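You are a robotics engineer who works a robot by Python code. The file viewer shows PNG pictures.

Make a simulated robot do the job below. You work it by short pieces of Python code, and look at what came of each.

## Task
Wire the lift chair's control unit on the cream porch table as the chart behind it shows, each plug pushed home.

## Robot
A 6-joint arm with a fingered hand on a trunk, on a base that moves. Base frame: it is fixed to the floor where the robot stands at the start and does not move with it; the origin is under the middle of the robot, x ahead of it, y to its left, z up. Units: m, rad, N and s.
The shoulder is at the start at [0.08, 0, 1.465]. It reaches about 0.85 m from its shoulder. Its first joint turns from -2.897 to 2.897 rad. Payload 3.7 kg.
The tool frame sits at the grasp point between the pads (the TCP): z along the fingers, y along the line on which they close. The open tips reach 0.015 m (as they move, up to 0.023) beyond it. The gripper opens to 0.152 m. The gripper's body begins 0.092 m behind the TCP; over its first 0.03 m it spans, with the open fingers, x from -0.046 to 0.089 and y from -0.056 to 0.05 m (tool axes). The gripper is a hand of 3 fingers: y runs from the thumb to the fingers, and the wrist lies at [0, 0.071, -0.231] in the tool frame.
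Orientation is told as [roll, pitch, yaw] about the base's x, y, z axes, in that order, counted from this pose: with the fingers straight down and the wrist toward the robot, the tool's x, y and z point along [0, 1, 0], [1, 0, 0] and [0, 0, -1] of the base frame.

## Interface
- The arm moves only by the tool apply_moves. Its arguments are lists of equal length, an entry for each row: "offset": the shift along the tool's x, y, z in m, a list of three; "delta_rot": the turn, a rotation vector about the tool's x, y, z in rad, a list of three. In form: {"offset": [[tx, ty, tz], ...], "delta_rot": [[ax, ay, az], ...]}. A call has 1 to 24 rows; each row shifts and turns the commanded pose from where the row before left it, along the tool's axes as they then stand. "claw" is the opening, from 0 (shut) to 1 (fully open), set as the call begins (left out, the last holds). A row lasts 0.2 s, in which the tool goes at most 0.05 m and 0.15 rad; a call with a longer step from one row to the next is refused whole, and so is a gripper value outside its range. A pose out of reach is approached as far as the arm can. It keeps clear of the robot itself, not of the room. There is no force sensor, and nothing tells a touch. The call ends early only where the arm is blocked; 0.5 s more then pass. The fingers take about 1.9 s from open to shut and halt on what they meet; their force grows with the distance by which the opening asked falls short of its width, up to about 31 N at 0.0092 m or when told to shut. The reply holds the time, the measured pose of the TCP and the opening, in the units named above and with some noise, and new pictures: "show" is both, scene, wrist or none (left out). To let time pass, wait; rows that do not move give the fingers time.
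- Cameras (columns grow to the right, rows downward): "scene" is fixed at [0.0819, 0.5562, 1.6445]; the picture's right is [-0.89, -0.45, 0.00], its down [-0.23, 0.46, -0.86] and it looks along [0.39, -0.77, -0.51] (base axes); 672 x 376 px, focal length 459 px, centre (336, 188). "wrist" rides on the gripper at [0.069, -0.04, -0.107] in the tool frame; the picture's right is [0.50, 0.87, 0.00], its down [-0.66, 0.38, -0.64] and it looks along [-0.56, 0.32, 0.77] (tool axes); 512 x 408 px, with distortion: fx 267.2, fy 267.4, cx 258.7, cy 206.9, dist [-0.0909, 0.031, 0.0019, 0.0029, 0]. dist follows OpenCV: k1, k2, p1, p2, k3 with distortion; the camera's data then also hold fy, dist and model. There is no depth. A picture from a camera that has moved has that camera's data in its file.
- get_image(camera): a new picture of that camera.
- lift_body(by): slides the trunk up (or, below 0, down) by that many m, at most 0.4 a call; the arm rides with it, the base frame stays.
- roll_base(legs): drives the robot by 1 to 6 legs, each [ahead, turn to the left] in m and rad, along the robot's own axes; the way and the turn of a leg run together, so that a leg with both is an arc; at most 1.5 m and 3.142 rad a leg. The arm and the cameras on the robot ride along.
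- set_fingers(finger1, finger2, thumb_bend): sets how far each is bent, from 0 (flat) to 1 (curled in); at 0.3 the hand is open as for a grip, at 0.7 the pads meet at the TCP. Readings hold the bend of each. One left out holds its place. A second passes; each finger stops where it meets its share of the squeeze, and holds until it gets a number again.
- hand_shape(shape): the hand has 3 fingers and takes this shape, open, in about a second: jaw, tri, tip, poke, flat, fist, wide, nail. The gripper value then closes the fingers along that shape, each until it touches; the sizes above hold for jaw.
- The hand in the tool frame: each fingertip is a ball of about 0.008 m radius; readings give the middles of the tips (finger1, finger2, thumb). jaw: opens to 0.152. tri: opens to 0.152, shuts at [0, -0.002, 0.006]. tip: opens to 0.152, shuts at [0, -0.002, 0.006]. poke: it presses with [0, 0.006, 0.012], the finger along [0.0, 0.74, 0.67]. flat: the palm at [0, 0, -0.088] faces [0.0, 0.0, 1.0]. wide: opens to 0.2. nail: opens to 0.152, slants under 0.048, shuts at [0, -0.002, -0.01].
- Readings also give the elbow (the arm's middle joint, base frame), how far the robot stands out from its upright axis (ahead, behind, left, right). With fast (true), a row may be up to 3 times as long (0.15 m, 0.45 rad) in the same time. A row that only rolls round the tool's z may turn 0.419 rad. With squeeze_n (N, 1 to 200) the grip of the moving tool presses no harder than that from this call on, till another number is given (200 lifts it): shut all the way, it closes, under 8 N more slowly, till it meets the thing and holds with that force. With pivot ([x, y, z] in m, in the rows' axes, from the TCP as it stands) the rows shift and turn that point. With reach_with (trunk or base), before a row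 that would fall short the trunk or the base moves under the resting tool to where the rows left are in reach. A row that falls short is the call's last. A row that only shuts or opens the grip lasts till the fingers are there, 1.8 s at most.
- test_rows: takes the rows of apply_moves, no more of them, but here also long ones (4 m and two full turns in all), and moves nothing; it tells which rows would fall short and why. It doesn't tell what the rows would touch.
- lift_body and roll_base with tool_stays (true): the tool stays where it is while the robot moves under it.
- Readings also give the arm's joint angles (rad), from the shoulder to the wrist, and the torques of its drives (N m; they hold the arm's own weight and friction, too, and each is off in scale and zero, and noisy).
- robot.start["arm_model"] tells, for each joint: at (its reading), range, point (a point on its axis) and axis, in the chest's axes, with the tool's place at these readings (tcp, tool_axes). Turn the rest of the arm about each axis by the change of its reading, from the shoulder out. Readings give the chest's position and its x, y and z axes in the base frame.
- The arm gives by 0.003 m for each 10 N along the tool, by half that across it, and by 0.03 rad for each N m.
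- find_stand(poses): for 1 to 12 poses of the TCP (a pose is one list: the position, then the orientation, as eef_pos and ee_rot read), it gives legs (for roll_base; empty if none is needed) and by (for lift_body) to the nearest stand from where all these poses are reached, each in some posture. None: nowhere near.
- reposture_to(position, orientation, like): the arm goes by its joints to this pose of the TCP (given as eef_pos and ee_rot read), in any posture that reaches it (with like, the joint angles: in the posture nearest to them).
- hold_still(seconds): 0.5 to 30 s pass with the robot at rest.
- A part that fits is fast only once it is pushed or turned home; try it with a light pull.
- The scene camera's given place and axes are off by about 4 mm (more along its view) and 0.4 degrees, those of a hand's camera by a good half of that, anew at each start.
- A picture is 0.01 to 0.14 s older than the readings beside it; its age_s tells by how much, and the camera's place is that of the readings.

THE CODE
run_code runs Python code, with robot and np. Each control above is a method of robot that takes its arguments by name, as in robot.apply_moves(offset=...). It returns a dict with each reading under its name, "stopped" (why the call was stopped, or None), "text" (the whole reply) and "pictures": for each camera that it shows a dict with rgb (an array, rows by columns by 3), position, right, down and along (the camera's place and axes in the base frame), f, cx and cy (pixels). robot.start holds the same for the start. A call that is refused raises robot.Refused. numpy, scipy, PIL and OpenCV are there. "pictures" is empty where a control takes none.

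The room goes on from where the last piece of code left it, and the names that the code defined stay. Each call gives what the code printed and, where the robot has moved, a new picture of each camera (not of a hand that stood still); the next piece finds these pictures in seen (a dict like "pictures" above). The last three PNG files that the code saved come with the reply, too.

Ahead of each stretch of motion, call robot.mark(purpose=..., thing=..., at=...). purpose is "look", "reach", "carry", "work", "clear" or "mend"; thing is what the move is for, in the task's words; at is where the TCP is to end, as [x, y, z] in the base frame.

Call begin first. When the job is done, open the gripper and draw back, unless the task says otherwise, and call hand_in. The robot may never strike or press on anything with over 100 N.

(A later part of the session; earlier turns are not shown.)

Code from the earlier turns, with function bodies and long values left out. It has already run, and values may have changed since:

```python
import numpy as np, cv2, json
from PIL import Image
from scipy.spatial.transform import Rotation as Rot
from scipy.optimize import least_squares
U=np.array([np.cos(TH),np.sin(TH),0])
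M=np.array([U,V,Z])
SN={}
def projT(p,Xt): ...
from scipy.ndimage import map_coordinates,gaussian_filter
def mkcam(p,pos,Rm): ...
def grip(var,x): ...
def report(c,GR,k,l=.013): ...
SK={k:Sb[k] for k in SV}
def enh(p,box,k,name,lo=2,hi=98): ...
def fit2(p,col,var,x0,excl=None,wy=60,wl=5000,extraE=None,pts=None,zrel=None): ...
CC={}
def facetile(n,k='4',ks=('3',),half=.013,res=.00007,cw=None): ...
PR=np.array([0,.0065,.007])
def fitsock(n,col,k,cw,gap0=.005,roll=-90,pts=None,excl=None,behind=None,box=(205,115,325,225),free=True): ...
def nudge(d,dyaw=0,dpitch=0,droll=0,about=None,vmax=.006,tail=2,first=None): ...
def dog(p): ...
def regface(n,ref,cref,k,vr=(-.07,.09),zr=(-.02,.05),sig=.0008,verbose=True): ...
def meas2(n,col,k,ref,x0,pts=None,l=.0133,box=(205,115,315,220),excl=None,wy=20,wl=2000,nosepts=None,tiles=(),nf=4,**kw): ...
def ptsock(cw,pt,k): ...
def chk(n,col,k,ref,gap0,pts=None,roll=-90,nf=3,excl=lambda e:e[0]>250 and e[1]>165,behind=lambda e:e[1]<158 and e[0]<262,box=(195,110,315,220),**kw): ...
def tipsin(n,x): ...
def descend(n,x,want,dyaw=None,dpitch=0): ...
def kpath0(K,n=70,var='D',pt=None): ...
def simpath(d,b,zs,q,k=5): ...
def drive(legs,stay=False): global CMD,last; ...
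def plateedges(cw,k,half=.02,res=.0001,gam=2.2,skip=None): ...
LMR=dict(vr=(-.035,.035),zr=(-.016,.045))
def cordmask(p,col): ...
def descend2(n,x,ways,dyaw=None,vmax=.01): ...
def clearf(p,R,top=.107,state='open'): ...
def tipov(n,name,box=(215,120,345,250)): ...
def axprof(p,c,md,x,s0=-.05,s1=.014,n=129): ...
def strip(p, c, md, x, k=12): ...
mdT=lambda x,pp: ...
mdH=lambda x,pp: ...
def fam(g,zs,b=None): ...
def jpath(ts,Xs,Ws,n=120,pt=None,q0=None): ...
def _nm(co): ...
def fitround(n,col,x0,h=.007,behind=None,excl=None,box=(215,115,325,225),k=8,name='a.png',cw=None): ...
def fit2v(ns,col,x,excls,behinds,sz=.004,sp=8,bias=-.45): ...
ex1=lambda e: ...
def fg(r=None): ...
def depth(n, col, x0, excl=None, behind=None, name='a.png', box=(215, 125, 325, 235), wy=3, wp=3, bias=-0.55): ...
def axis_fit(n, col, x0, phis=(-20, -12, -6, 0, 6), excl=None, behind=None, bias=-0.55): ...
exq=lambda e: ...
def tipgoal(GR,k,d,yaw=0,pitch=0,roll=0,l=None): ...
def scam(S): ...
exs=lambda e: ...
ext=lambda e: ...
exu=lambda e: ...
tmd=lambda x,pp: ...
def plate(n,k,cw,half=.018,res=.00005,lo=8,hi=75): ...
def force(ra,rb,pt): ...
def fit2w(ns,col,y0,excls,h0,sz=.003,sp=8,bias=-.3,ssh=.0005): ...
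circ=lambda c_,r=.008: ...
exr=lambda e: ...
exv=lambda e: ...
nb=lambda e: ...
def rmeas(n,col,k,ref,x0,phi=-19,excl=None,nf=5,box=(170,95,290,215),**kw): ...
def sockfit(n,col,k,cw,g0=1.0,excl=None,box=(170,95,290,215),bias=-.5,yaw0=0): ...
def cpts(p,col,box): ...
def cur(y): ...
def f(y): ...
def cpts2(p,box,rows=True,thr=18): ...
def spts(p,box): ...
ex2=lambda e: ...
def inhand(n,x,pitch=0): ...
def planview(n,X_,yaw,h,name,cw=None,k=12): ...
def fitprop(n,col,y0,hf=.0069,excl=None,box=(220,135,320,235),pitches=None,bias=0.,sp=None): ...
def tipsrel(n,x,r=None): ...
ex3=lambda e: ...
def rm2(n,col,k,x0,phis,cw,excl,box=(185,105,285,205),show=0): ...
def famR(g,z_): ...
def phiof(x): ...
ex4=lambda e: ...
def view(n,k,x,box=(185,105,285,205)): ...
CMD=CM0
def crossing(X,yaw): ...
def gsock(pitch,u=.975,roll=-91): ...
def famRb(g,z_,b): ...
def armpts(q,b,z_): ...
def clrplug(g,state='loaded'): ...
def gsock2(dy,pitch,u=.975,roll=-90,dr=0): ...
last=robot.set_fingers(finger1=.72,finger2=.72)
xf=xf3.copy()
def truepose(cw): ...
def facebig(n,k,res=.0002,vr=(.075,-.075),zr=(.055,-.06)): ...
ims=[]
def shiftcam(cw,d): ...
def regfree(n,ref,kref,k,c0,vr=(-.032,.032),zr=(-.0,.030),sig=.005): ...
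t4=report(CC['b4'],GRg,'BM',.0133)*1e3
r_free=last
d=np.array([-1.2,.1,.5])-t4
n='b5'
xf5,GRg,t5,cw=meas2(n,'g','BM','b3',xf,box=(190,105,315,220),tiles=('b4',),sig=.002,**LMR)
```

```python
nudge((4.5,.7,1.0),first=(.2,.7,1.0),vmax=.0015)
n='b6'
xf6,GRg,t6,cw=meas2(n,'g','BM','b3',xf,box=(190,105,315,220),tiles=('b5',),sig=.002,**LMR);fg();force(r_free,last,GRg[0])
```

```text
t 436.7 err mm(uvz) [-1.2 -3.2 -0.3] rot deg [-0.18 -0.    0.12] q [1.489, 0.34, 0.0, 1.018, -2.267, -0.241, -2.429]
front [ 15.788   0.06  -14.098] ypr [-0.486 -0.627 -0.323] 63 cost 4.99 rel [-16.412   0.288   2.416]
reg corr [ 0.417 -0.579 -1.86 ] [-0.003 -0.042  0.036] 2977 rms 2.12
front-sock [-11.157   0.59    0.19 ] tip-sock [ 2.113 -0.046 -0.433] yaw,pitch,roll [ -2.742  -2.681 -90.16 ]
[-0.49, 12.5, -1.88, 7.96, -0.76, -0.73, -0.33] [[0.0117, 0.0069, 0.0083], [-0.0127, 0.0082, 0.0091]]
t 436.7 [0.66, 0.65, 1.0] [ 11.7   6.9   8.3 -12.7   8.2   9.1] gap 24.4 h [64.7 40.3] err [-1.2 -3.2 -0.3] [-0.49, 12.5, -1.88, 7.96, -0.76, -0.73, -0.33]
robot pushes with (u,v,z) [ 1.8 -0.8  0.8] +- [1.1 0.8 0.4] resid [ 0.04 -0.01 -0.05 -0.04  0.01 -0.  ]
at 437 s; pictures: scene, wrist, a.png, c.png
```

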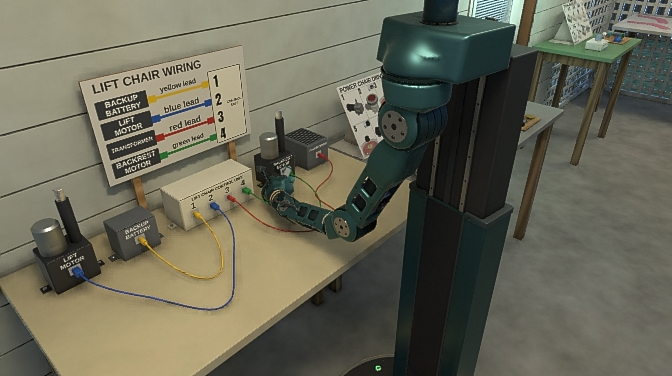

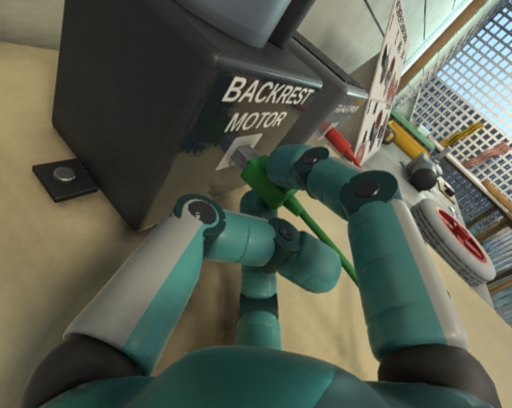

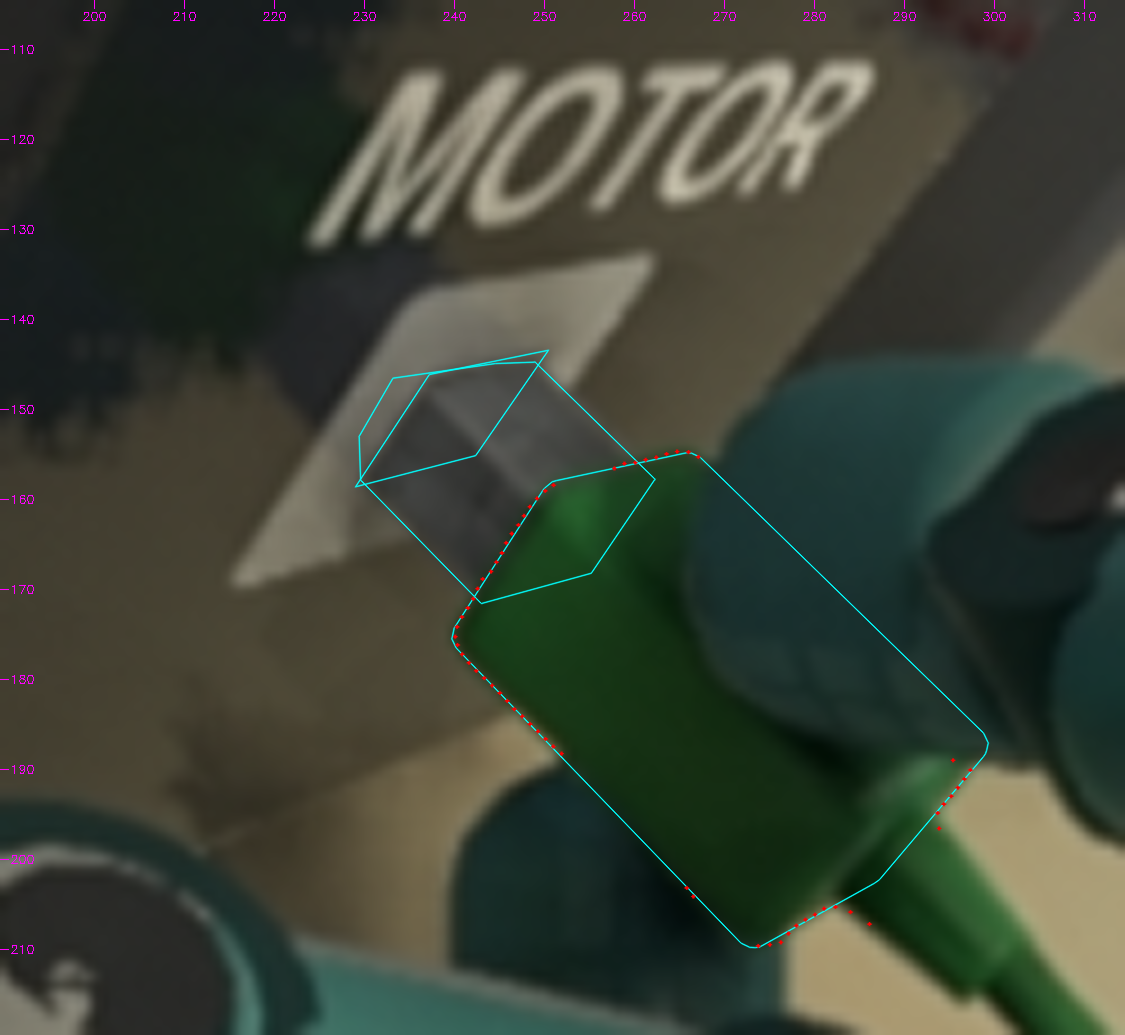

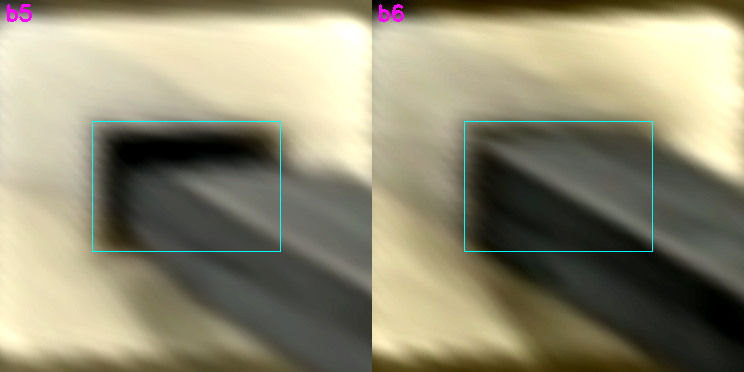

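```python
nudge((7,-.8,-.6),first=(1.5,-.8,-.6),vmax=.002)
n='b7'
cw,xs,rear,Rps=chk(n,'g','BM','b3',.006,sig=.002,**LMR);fg();force(r_free,last,GRg[0]);enh(SN[n],(195,110,315,220),8,'c.png')
```

```text
t 438.1 err mm(uvz) [-1.7 -3.  -1.4] rot deg [-0.06  0.02 -0.  ] q [1.489, 0.367, 0.0, 0.97, -2.323, -0.258, -2.37]
reg corr [-0.9   -1.13  -0.177] [-0.05  -0.083  0.046] 2578 rms 2.69
gap mm 6.7 ypr [-2.  -1.5 -1. ] off [ 0. -0.] 41 0.11 rear [-33.6   1.2   0.8]
PR [-22.65    5.115   0.762] tips [[-21.6, 3.8, 12.4], [-23.5, 2.5, -11.9], [-68.9, 30.2, 3.0]] [0.66, 0.65, 1.0] [-1.29, 14.81, -1.9, 7.78, -0.84, -0.47, -0.31]
t 438.1 [0.66, 0.65, 1.0] [ 11.7   6.9   8.3 -12.7   8.2   9.1] gap 24.4 h [63.  38.6] err [-1.7 -3.  -1.4] [-1.29, 14.81, -1.9, 7.78, -0.84, -0.47, -0.31]
robot pushes with (u,v,z) [ 6.  -1.3  0.6] +- [1.1 0.8 0.4] resid [-0.33  0.71 -0.57 -0.02 -0.12  0.01]
at 438 s; pictures: scene, wrist, a.png, c.png
```

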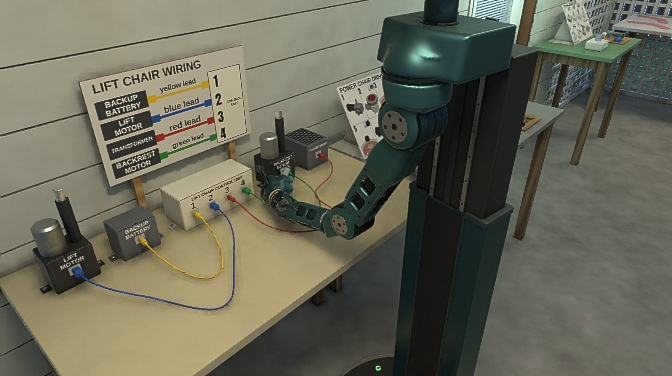

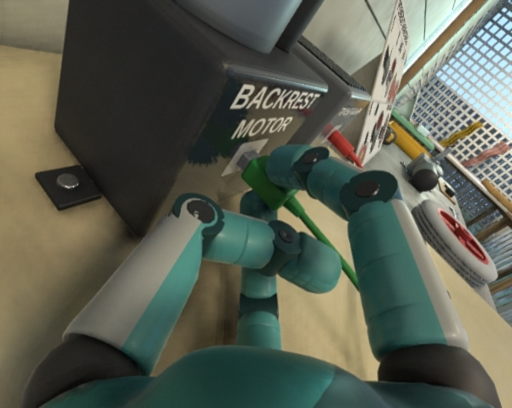

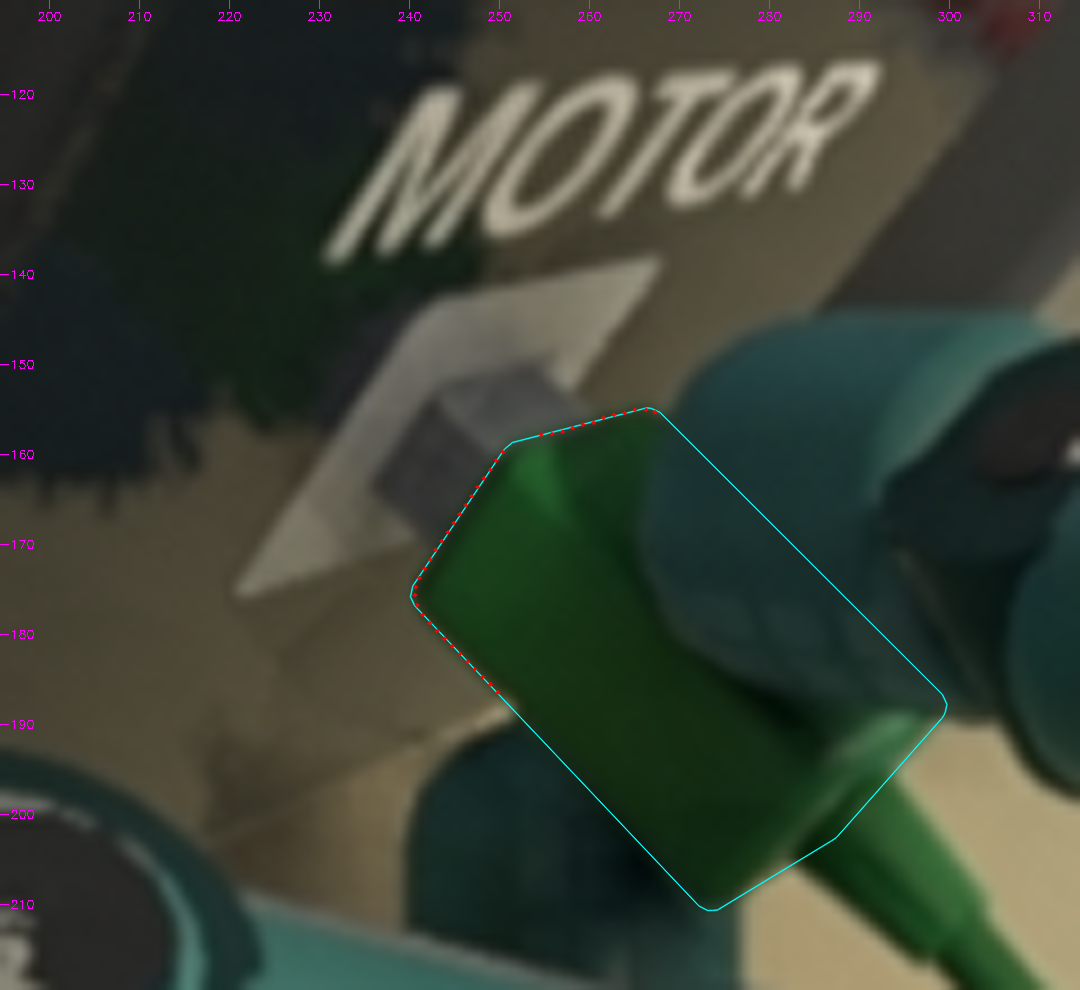

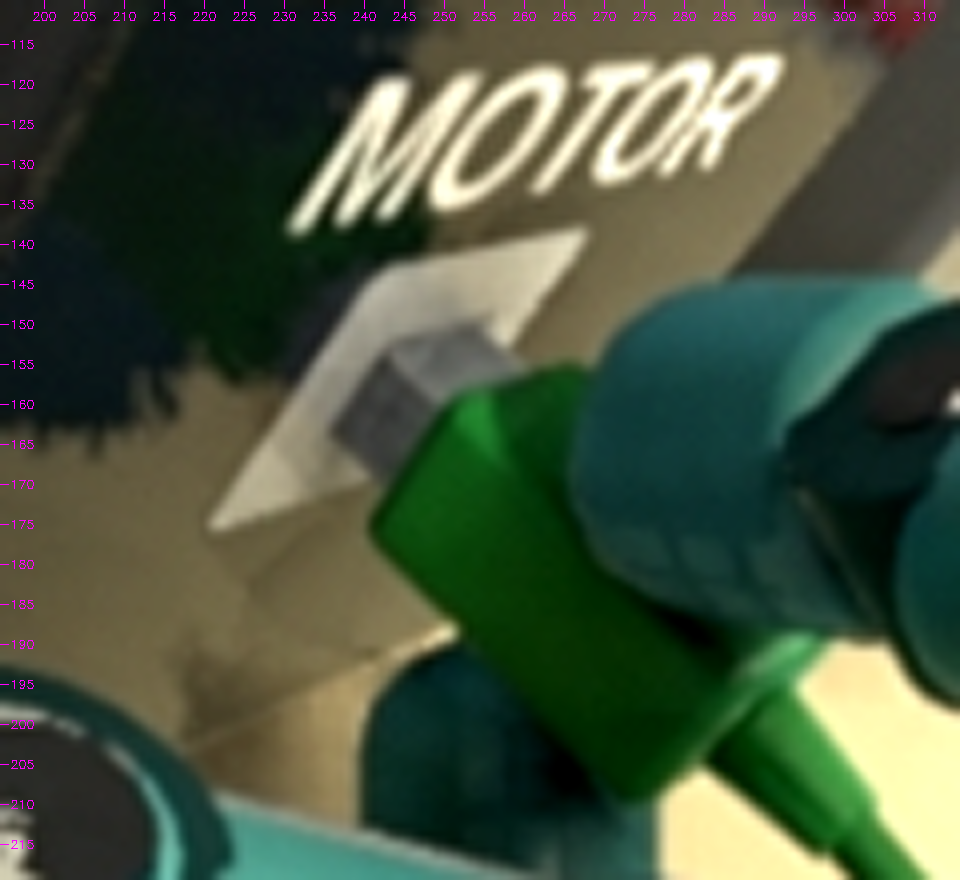

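```python
last=robot.set_fingers(finger1=.635,finger2=.645);fg()
d=np.array([-43,-.6,1.3])-(ptsock(CC['b7'],PR,'BM')+[1.6,0,0]);print(d)
nudge(d,first=(d[0]*.5,d[1]*.3,d[2]),vmax=.007)
n='b8'
cw,xs,rear,Rps=chk(n,'g','BM','b3',.0067,sig=.002,excl=lambda e:e[0]>225 and e[1]>155,behind=lambda e:e[1]<140 and e[0]<240,box=(165,95,295,215),**LMR);fg()
```

```text
t 439.1 [0.63, 0.64, 1.0] [ 18.1  10.    6.6 -16.   10.1   6.4] gap 34.1 h [71.7 37.6] err [-0.1 -3.4  0.7] [-0.61, 11.7, -1.93, 7.14, -0.63, -0.81, -0.16]
[-21.95   -5.715   0.538]
t 440.6 err mm(uvz) [-0.8 -2.5 -0.9] rot deg [-0.15 -0.05  0.17] q [1.508, 0.283, 0.0, 1.107, -2.218, -0.208, -2.484]
reg corr [ 0.258 -1.581 -0.922] [-0.011 -0.     0.019] 3525 rms 1.28
gap mm 6.5 ypr [-1.8 -1.8 -1.5] off [ 0. -0.] 80 0.11 rear [-33.5   1.1   1. ]
PR [-42.957  -0.59    1.472] tips [[-46.4, -2.8, 21.6], [-47.1, -2.3, -15.2], [-88.4, 23.3, 3.7]] [0.63, 0.64, 1.0] [-0.74, 11.63, -1.9, 6.85, -0.7, -0.82, -0.12]
t 440.6 [0.63, 0.64, 1.0] [ 19.9  11.4   6.  -16.9  10.2   6.6] gap 36.8 h [72.4 35.6] err [-0.8 -2.5 -0.9] [-0.74, 11.63, -1.9, 6.85, -0.7, -0.82, -0.12]
at 441 s; pictures: scene, wrist, a.png
```

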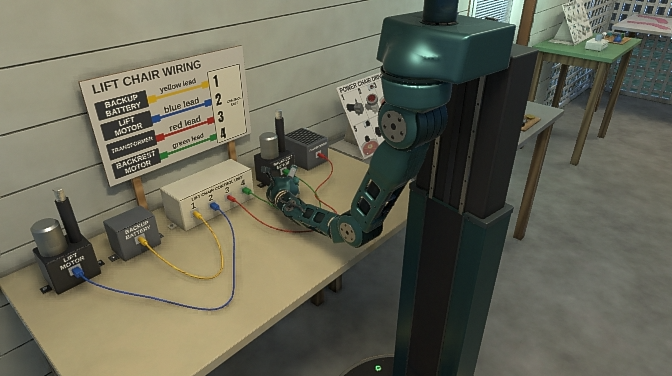

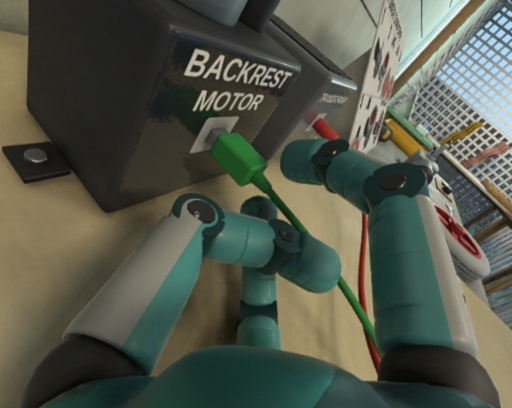

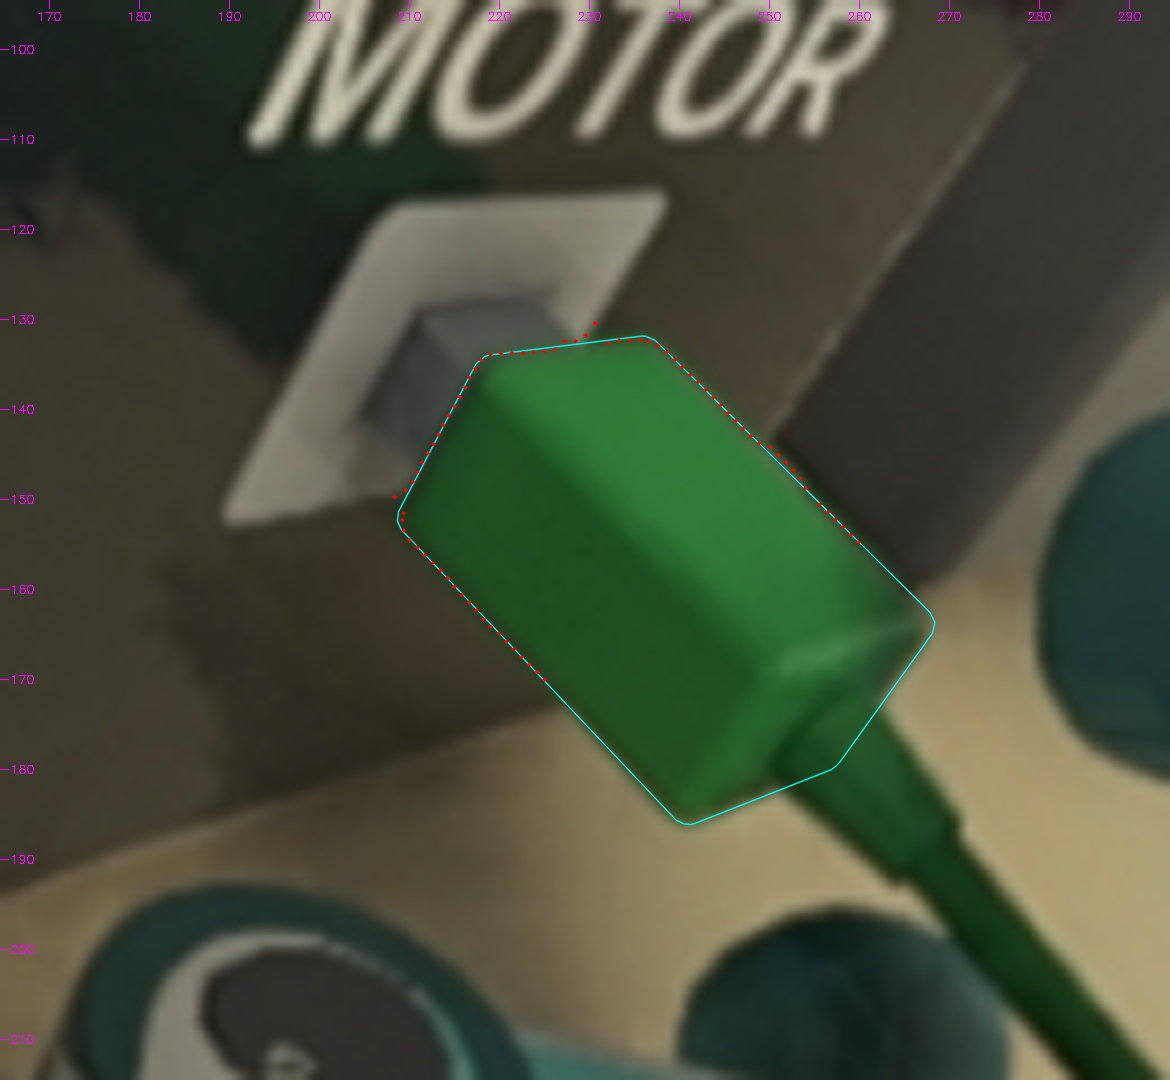

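```python
for n,k in(('k7','2'),('k8','2'),('k9','2'),('m8','LM'),('m9','LM'),('m10','LM')):
    if n in CC:
        r=SN[n]['r'];print(n,end=' ')
        try: xs_,rear_,_=fitsock(n,'b',k,CC[n],gap0=.0065 if n not in('k9','m10') else 0.,behind=lambda e:e[1]<140 and e[0]<240,excl=lambda e:e[0]>240 and e[1]>158,box=(165,95,295,215))
        except Exception as e: print(e)
        print('   PR',np.round(ptsock(CC[n],PR,k),1),[np.round(ptsock(CC[n],t,k),1).tolist() for t in r['fingertips'][:2]],r['bend'])
Image.fromarray(np.hstack([cv2.resize(SN[n]['rgb'][100:240,180:320],None,fx=3,fy=3,interpolation=cv2.INTER_CUBIC) for n in('k8','m9','b8')])).save('a.png')
```

```text
k7 gap mm 6.1 ypr [ 1.9 -1.8  0.2] off [-0.1  0.3] 85 0.06 rear [-33.1  -1.2   1.3]
   PR [-41.7   1.3   4.5] [[-42.2, -1.0, 20.4], [-44.4, -3.4, -14.3]] [0.64, 0.62, 1.0]
k8 gap mm 6.6 ypr [2.3 3.5 0. ] off [ 0.1 -0.1] 99 0.06 rear [-33.5  -1.3  -2.2]
   PR [-45.3  -0.8   0.3] [[-46.3, 4.3, 5.6], [-44.8, -2.3, -11.9]] [0.72, 0.67, 1.0]
k9 gap mm 0.2 ypr [ 0.8  1.1 -1.9] off [ 0.1 -0.2] 93 0.06 rear [-27.2  -0.3  -0.7]
   PR [-37.7   1.6   1.7] [[-38.7, 6.7, 7.0], [-35.6, 0.6, -10.1]] [0.72, 0.67, 1.0]
m8 gap mm 6.7 ypr [ 1.4 -1.8 -2.1] off [-0.   0.6] 89 0.14 rear [-33.6  -0.9   1.7]
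   PR [-44.2  -0.5   2.3] [[-45.8, -3.0, 19.8], [-46.1, -1.1, -11.5]] [0.64, 0.66, 1.0]
m9 gap mm 7.1 ypr [-0.5  0.4 -2. ] off [-0.   0.1] 92 0.15 rear [-34.1   0.3  -0.1]
   PR [-45.3  -0.2   1.8] [[-44.9, 4.7, 6.3], [-45.7, 0.5, -9.6]] [0.72, 0.68, 1.0]
m10 gap mm 0.0 ypr [-0.9 -1.2 -2.2] off [ 0. -0.] 85 0.12 rear [-27.    0.4   0.5]
   PR [-34.9   0.8   2.4] [[-35.8, 7.7, 8.4], [-35.2, 1.5, -8.9]] [0.72, 0.68, 1.0]
at 441 s; pictures: a.png
```

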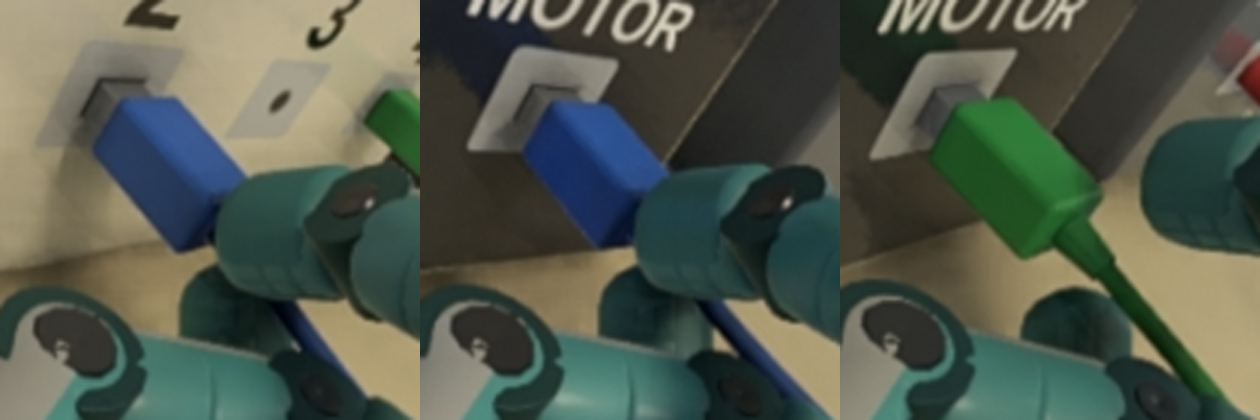

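```python
last=robot.set_fingers(finger1=.74,finger2=.74)
n='b9'
cw,xs,rear,Rps=chk(n,'g','BM','b3',.0067,sig=.002,excl=lambda e:e[0]>240 and e[1]>158,behind=lambda e:e[1]<140 and e[0]<240,box=(165,95,295,215),**LMR);fg();r_pre=last
```

```text
reg corr [ 0.108 -1.277 -0.745] [ 0.006 -0.049  0.015] 3488 rms 1.31
gap mm 6.3 ypr [-4.6 -3.  -1.9] off [0. 0.] 103 0.13 rear [-33.2   2.7   1.8]
PR [-43.353  -0.805   1.518] tips [[-42.1, 1.5, 10.3], [-44.4, 1.3, -6.7], [-89.3, 24.7, 4.3]] [0.69, 0.7, 1.0] [-1.27, 12.07, -1.91, 7.41, -0.74, -0.53, -0.18]
t 441.7 [0.69, 0.7, 1.0] [ 8.8  4.5  5.5 -8.3  5.8  5. ] gap 17.2 h [61.3 44.3] err [-1.3 -2.8 -0.7] [-1.27, 12.07, -1.91, 7.41, -0.74, -0.53, -0.18]
at 442 s; pictures: scene, wrist, a.png
```

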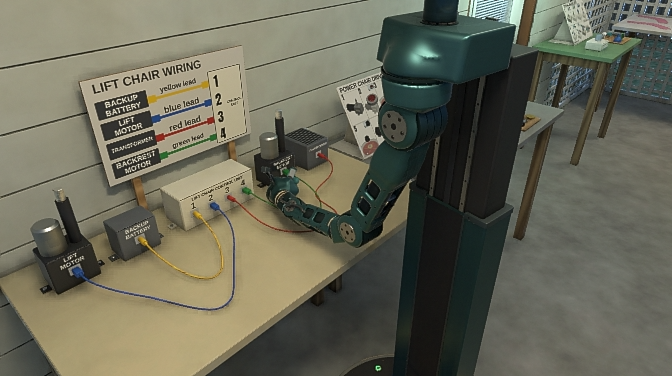

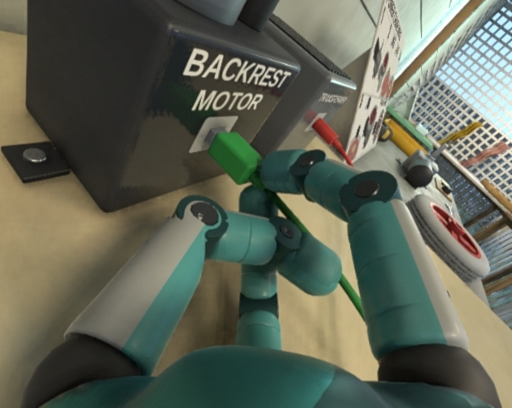

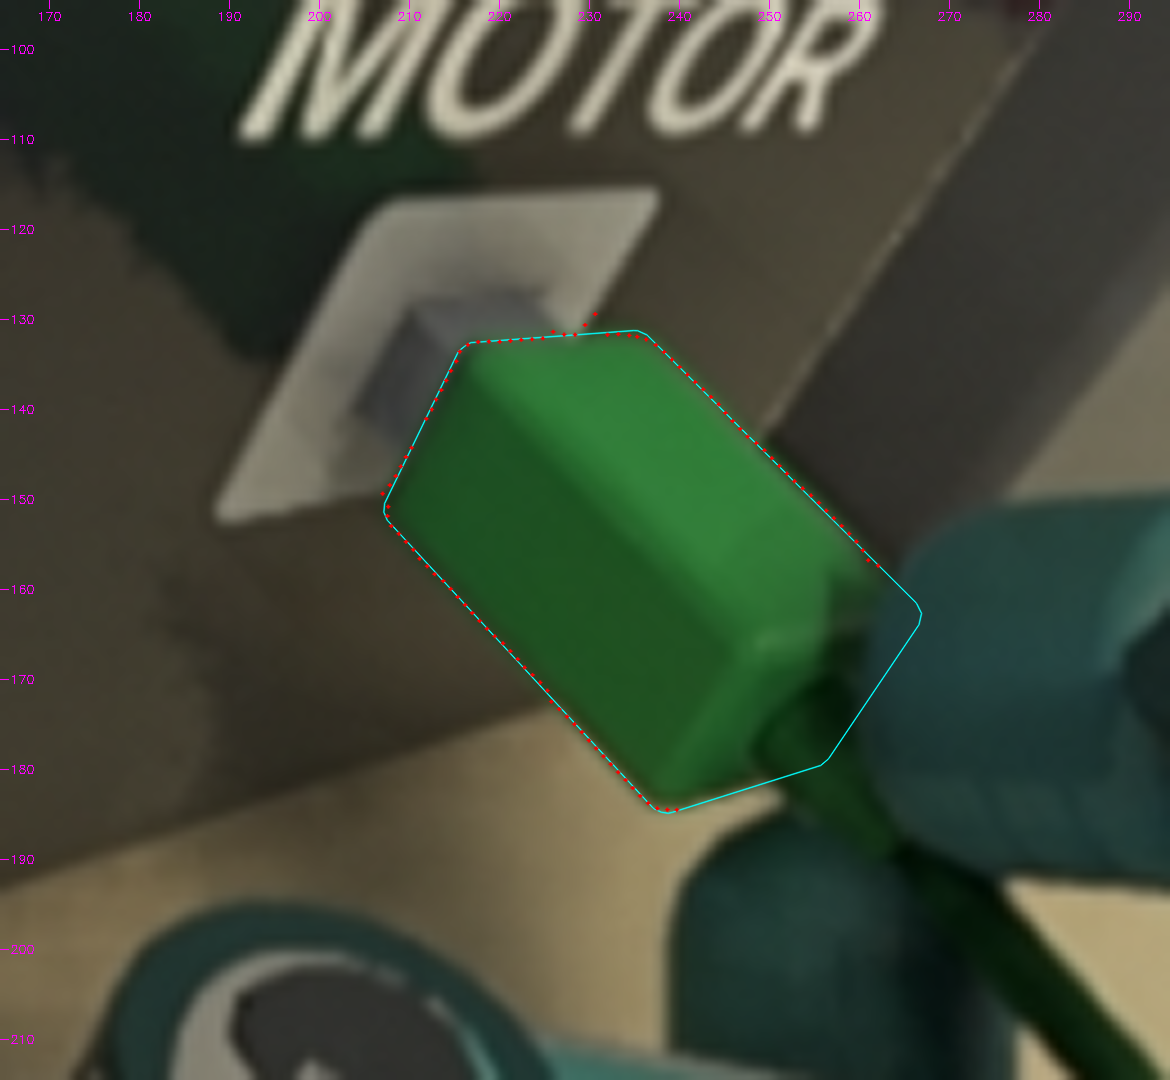

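```python
nudge((16,-1.2,-1.2),first=(2.5,-1.2,-1.2),vmax=.0035)
n='b10'
cw,xs,rear,Rps=chk(n,'g','BM','b3',.0005,sig=.002,excl=lambda e:e[0]>245 and e[1]>160,behind=lambda e:False,box=(175,100,305,220),**LMR);fg();force(r_pre,last,PR)
```

```text
t 443.3 err mm(uvz) [-7.9 -4.4 -2.6] rot deg [-0.08 -0.14 -0.34] q [1.508, 0.337, 0.0, 1.005, -2.339, -0.243, -2.356]
reg corr [ 0.102 -1.149 -0.47 ] [ 0.019 -0.046  0.025] 3139 rms 1.42
gap mm 0.6 ypr [-3.5 -1.  -1.2] off [ 0.2 -0.2] 89 0.11 rear [-27.5   1.8   0.3]
PR [-33.421  -3.514  -0.984] tips [[-32.2, -1.2, 7.8], [-34.4, -1.4, -9.2], [-79.2, 22.3, 1.7]] [0.69, 0.7, 1.0] [-4.85, 18.87, -1.91, 9.19, -1.38, 0.95, -0.32]
t 443.3 [0.69, 0.7, 1.0] [ 8.8  4.5  5.5 -8.3  5.8  5. ] gap 17.2 h [58.2 41.2] err [-7.9 -4.4 -2.6] [-4.85, 18.87, -1.91, 9.19, -1.38, 0.95, -0.32]
robot pushes with (u,v,z) [14.9  1.1  0.8] +- [1.1 0.8 0.4] resid [-0.15  0.23 -0.1   0.01 -0.06  0.02]
at 443 s; pictures: scene, wrist, a.png
```

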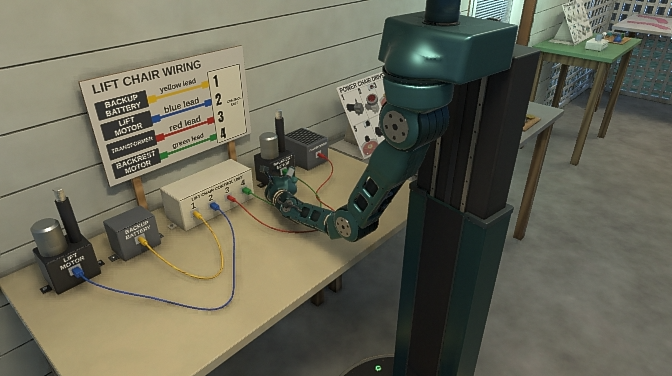

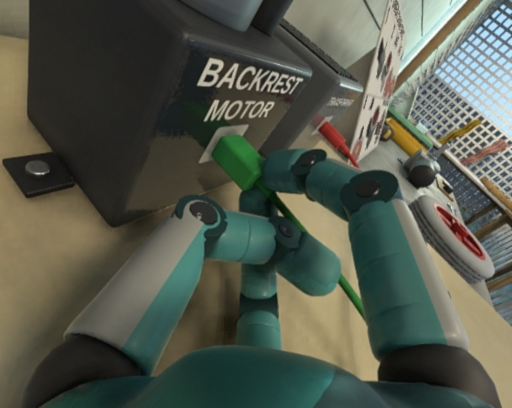

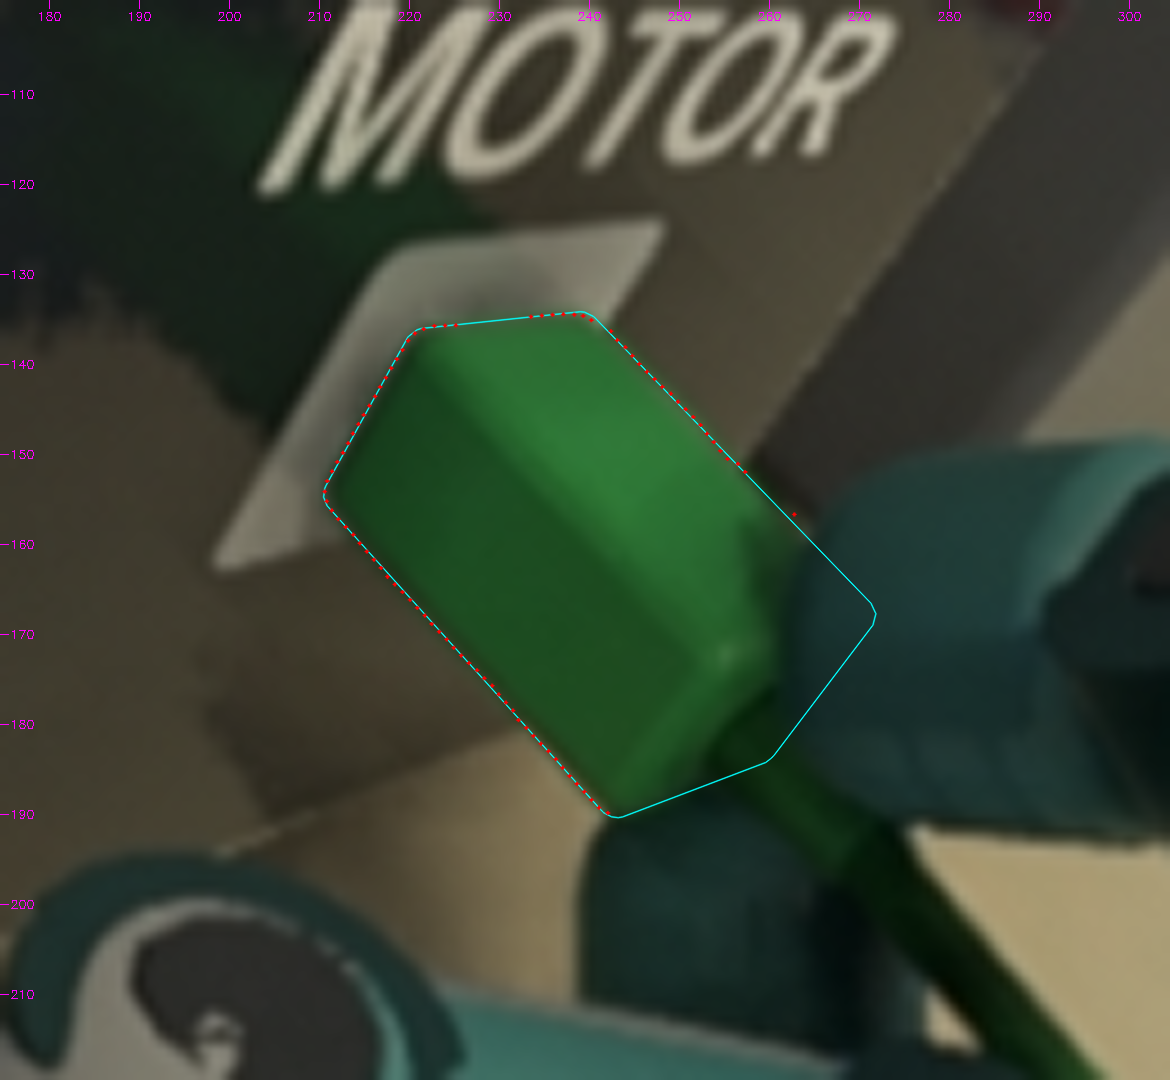

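```python
nudge((3,.3,.5),vmax=.002)
n='b11'
cw,xs,rear,Rps=chk(n,'g','BM','b3',.0005,sig=.002,excl=lambda e:e[0]>245 and e[1]>160,behind=lambda e:False,box=(175,100,305,220),**LMR);fg();force(r_pre,last,PR)
```

```text
t 444.3 err mm(uvz) [-10.4  -4.5  -3.1] rot deg [-0.1  -0.22 -0.51] q [1.506, 0.344, 0.0, 0.995, -2.339, -0.251, -2.354]
reg corr [ 0.789 -1.444 -0.584] [ 0.016 -0.054  0.007] 3135 rms 1.43
gap mm 0.6 ypr [-3.8 -1.1 -1.4] off [ 0.2 -0.1] 93 0.12 rear [-27.5   2.    0.4]
PR [-33.003  -3.276  -0.932] tips [[-31.5, -0.7, 9.0], [-34.0, -1.2, -9.2], [-79.5, 21.7, 2.3]] [0.69, 0.7, 1.0] [-6.4, 20.39, -1.94, 9.67, -1.57, 1.45, -0.38]
t 444.3 [0.69, 0.7, 1.0] [10.   4.2  5.4 -8.3  5.8  5. ] gap 18.4 h [59.4 41.2] err [-10.4  -4.5  -3.1] [-6.4, 20.39, -1.94, 9.67, -1.57, 1.45, -0.38]
robot pushes with (u,v,z) [18.1  2.7  1.2] +- [1.1 0.8 0.4] resid [-0.16  0.25 -0.12  0.05 -0.05  0.01]
at 444 s; pictures: scene, wrist, a.png
```

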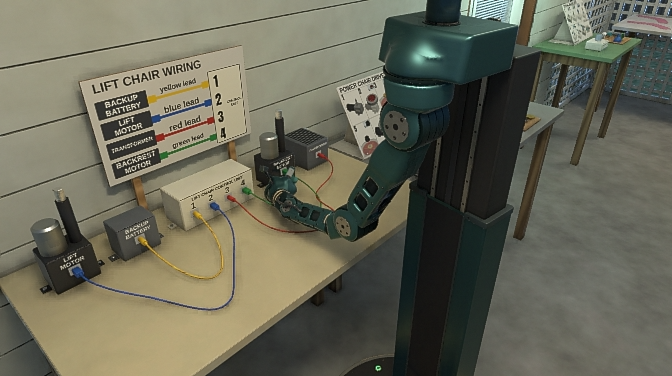

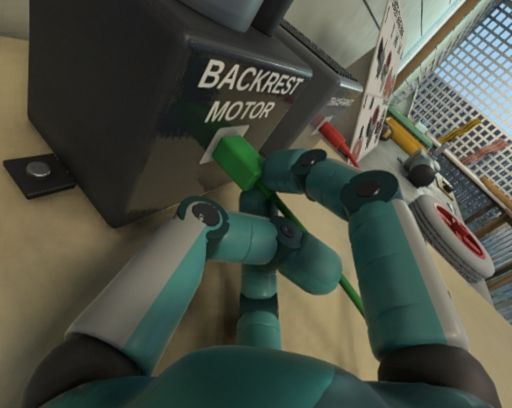

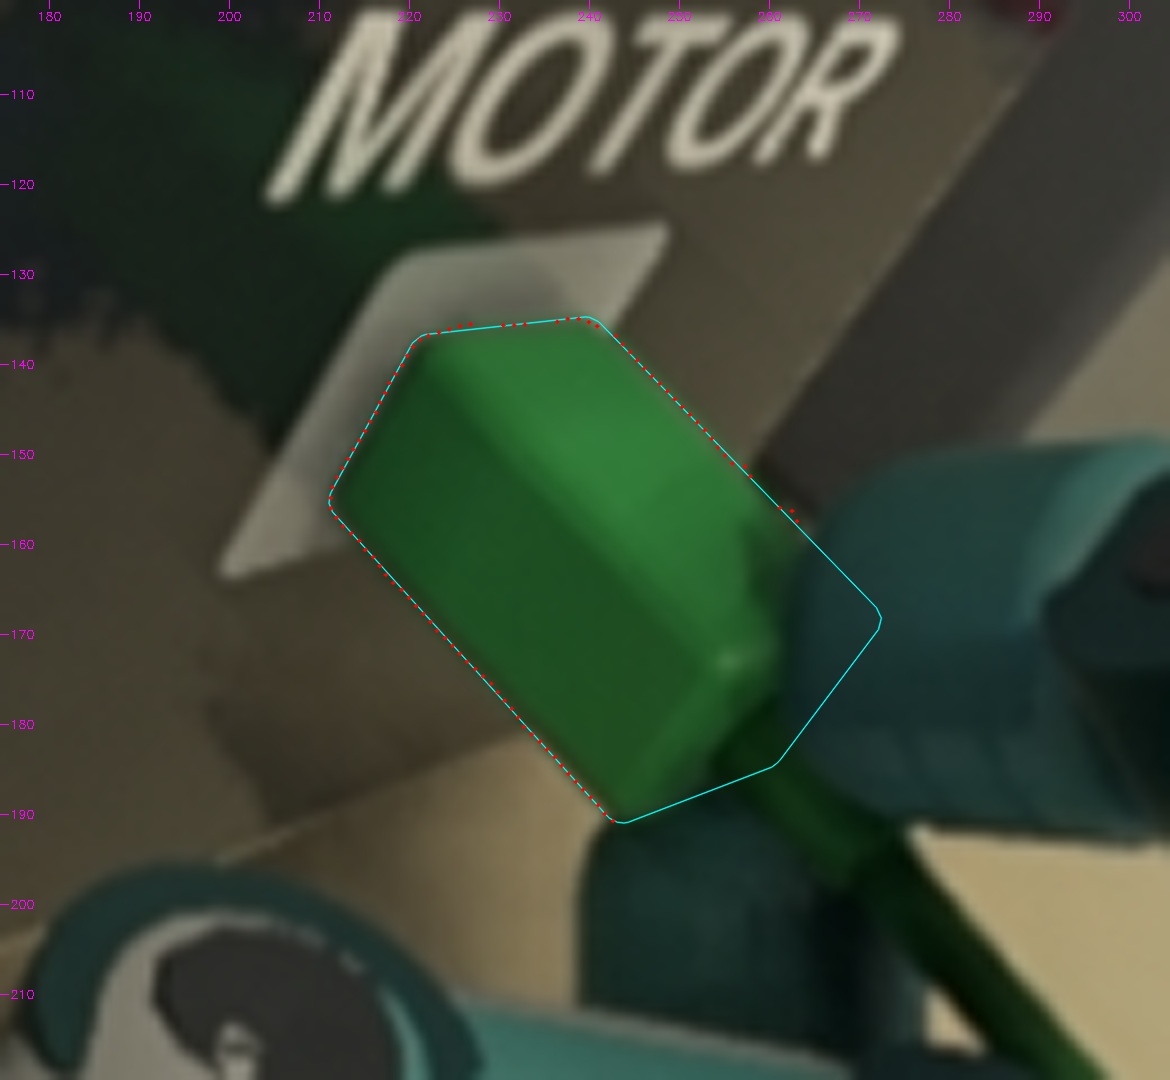

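```python
robot.mark(purpose='work',thing="light pull on the green plug in the BACKREST MOTOR socket",at=[float(v) for v in CMD[0]-U*.015])
nudge((-14.5,-.3,0),vmax=.004)
n='b12'
cw,xs,rear,Rps=chk(n,'g','BM','b3',.0005,sig=.002,excl=lambda e:e[0]>240 and e[1]>158,behind=lambda e:False,box=(175,100,305,220),**LMR);fg();force(SN['b8']['r'],last,PR)
```

```text
t 445.6 err mm(uvz) [ 2.1 -2.6 -0.5] rot deg [-0.14  0.03  0.06] q [1.511, 0.309, 0.0, 1.065, -2.288, -0.215, -2.412]
reg corr [-0.18  -2.517 -1.107] [ 0.02  -0.028  0.035] 3119 rms 1.31
gap mm 0.7 ypr [-4.3 -2.1 -1.8] off [ 0.1 -0.1] 86 0.12 rear [-27.7   2.2   0.9]
PR [-35.468  -2.632   0.107] tips [[-34.9, -0.6, 9.1], [-34.8, 0.1, -7.8], [-82.2, 21.8, 3.5]] [0.69, 0.7, 1.0] [-1.47, 11.41, -1.89, 7.63, -0.95, -0.98, -0.31]
t 445.6 [0.69, 0.7, 1.0] [ 9.   5.2  5.3 -7.9  4.   5.5] gap 16.9 h [61.  44.1] err [ 2.1 -2.6 -0.5] [-1.47, 11.41, -1.89, 7.63, -0.95, -0.98, -0.31]
robot pushes with (u,v,z) [-2.4  2.3  1.9] +- [1.1 0.8 0.4] resid [ 0.16 -0.26  0.18 -0.    0.05 -0.01]
at 446 s; pictures: scene, wrist, a.png
```

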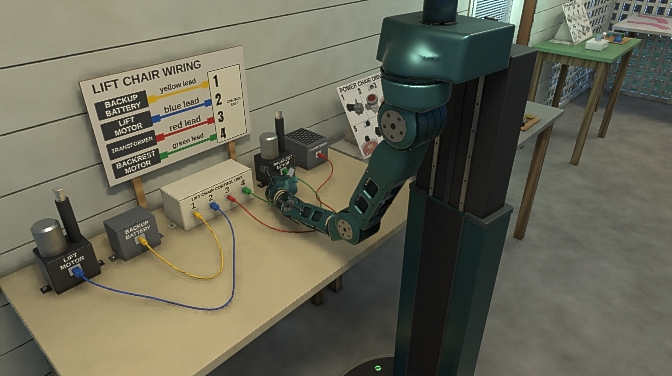

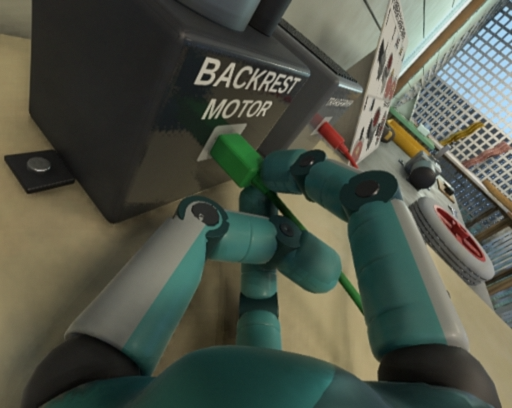

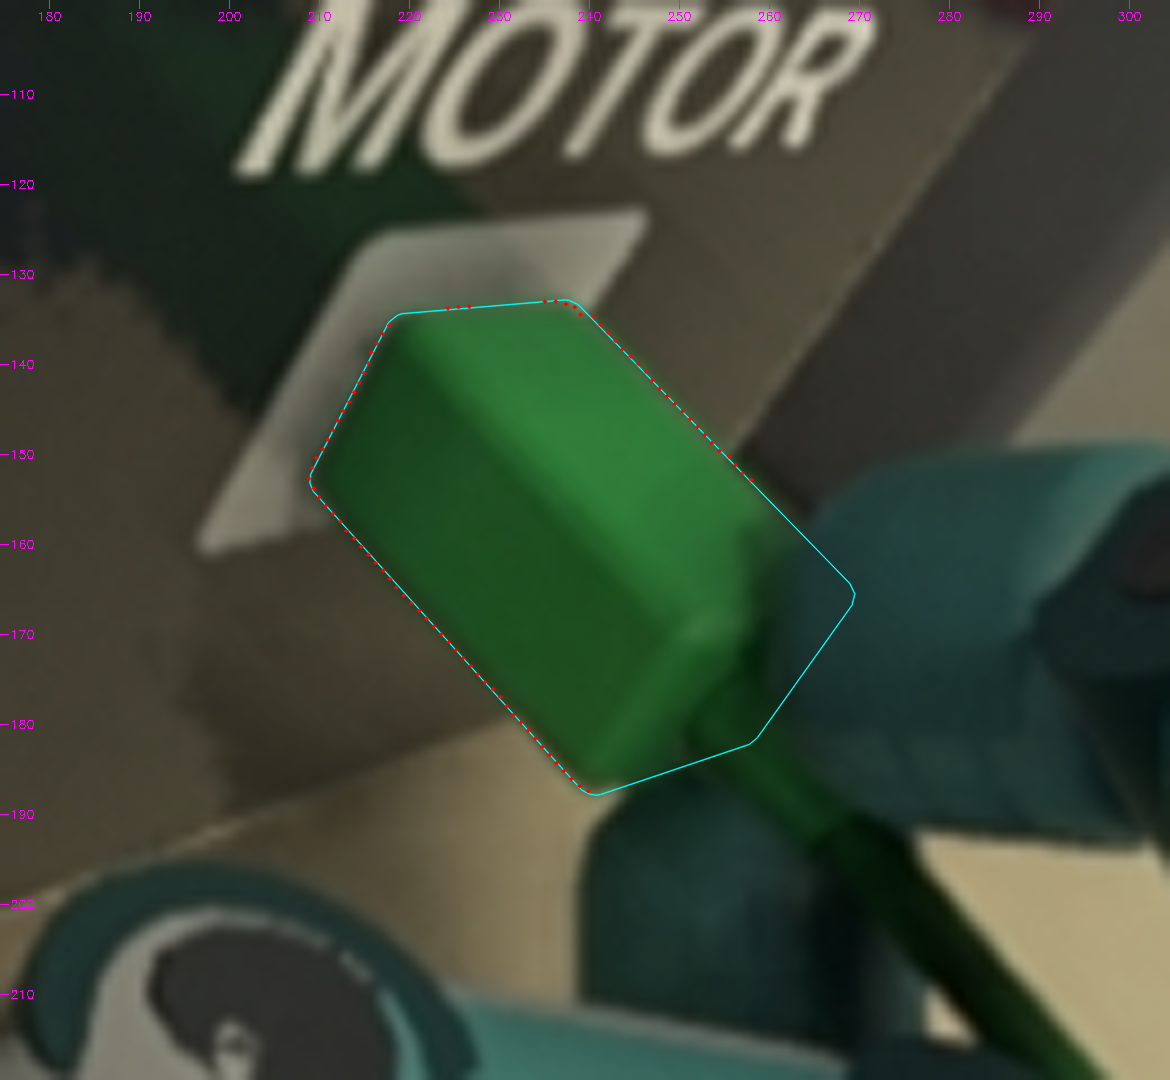

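```python
robot.mark(purpose='clear',thing="green plug in the BACKREST MOTOR socket",at=[float(v) for v in CMD[0]])
last=robot.set_fingers(finger1=.635,finger2=.65)
n='b13'
cw,xs,rear,Rps=chk(n,'g','BM','b3',.0005,nf=6,sig=.002,excl=lambda e:e[0]>240 and e[1]>170,behind=lambda e:False,box=(175,100,305,220),**LMR);fg()
for m,k in(('m10','LM'),('m11','LM'),('k9','2'),('k10','2')):
    if m in CC: print(m,end=' ');_=fitsock(m,'b',k,CC[m],gap0=0.,excl=lambda e:e[0]>240 and e[1]>158,box=(165,95,295,215))
_=fitsock(n,'g','BM',CC[n],gap0=0.0005,excl=lambda e:e[0]>240 and e[1]>170,box=(175,100,305,220))
Image.fromarray(np.hstack([facetile(m,k,cw=CC[m]) for m,k in(('m10','LM'),('m11','LM'),('b11','BM'),('b13','BM')) if m in CC])).save('c.png')
```

```text
reg corr [ 0.572 -1.891 -1.79 ] [-0.025 -0.011  0.078] 3112 rms 1.27
gap mm 0.9 ypr [-4.3 -2.8 -1.7] off [ 0.1 -0.1] 109 0.12 rear [-27.8   2.2   1.3]
PR [-36.792  -1.844  -0.061] tips [[-40.4, -2.4, 20.3], [-39.3, 0.2, -14.1], [-82.5, 23.7, 2.6]] [0.63, 0.67, 1.0] [-0.79, 11.0, -1.86, 7.28, -0.69, -0.88, -0.12]
t 447.0 [0.63, 0.67, 1.0] [ 20.1  10.6   4.6 -14.2   6.7   4.4] gap 34.5 h [72.5 38. ] err [-0.  -1.7 -0.4] [-0.79, 11.0, -1.86, 7.28, -0.69, -0.88, -0.12]
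m10 gap mm 0.0 ypr [-0.9 -1.2 -2.2] off [ 0. -0.] 85 0.12 rear [-27.    0.4   0.5]
m11 gap mm 0.3 ypr [-0.4 -2.2 -2.7] off [-0.  0.] 90 0.12 rear [-27.3   0.2   1.1]
k9 gap mm 0.2 ypr [ 0.8  1.1 -1.9] off [ 0.1 -0.2] 93 0.06 rear [-27.2  -0.3  -0.7]
k10 gap mm 0.2 ypr [ 0.8 -0.4 -1.8] off [-0. -0.] 97 0.06 rear [-27.2  -0.4   0.2]
gap mm 0.9 ypr [-4.3 -2.8 -1.7] off [ 0.1 -0.1] 109 0.12 rear [-27.8   2.2   1.3]
at 447 s; pictures: scene, wrist, a.png, c.png
```

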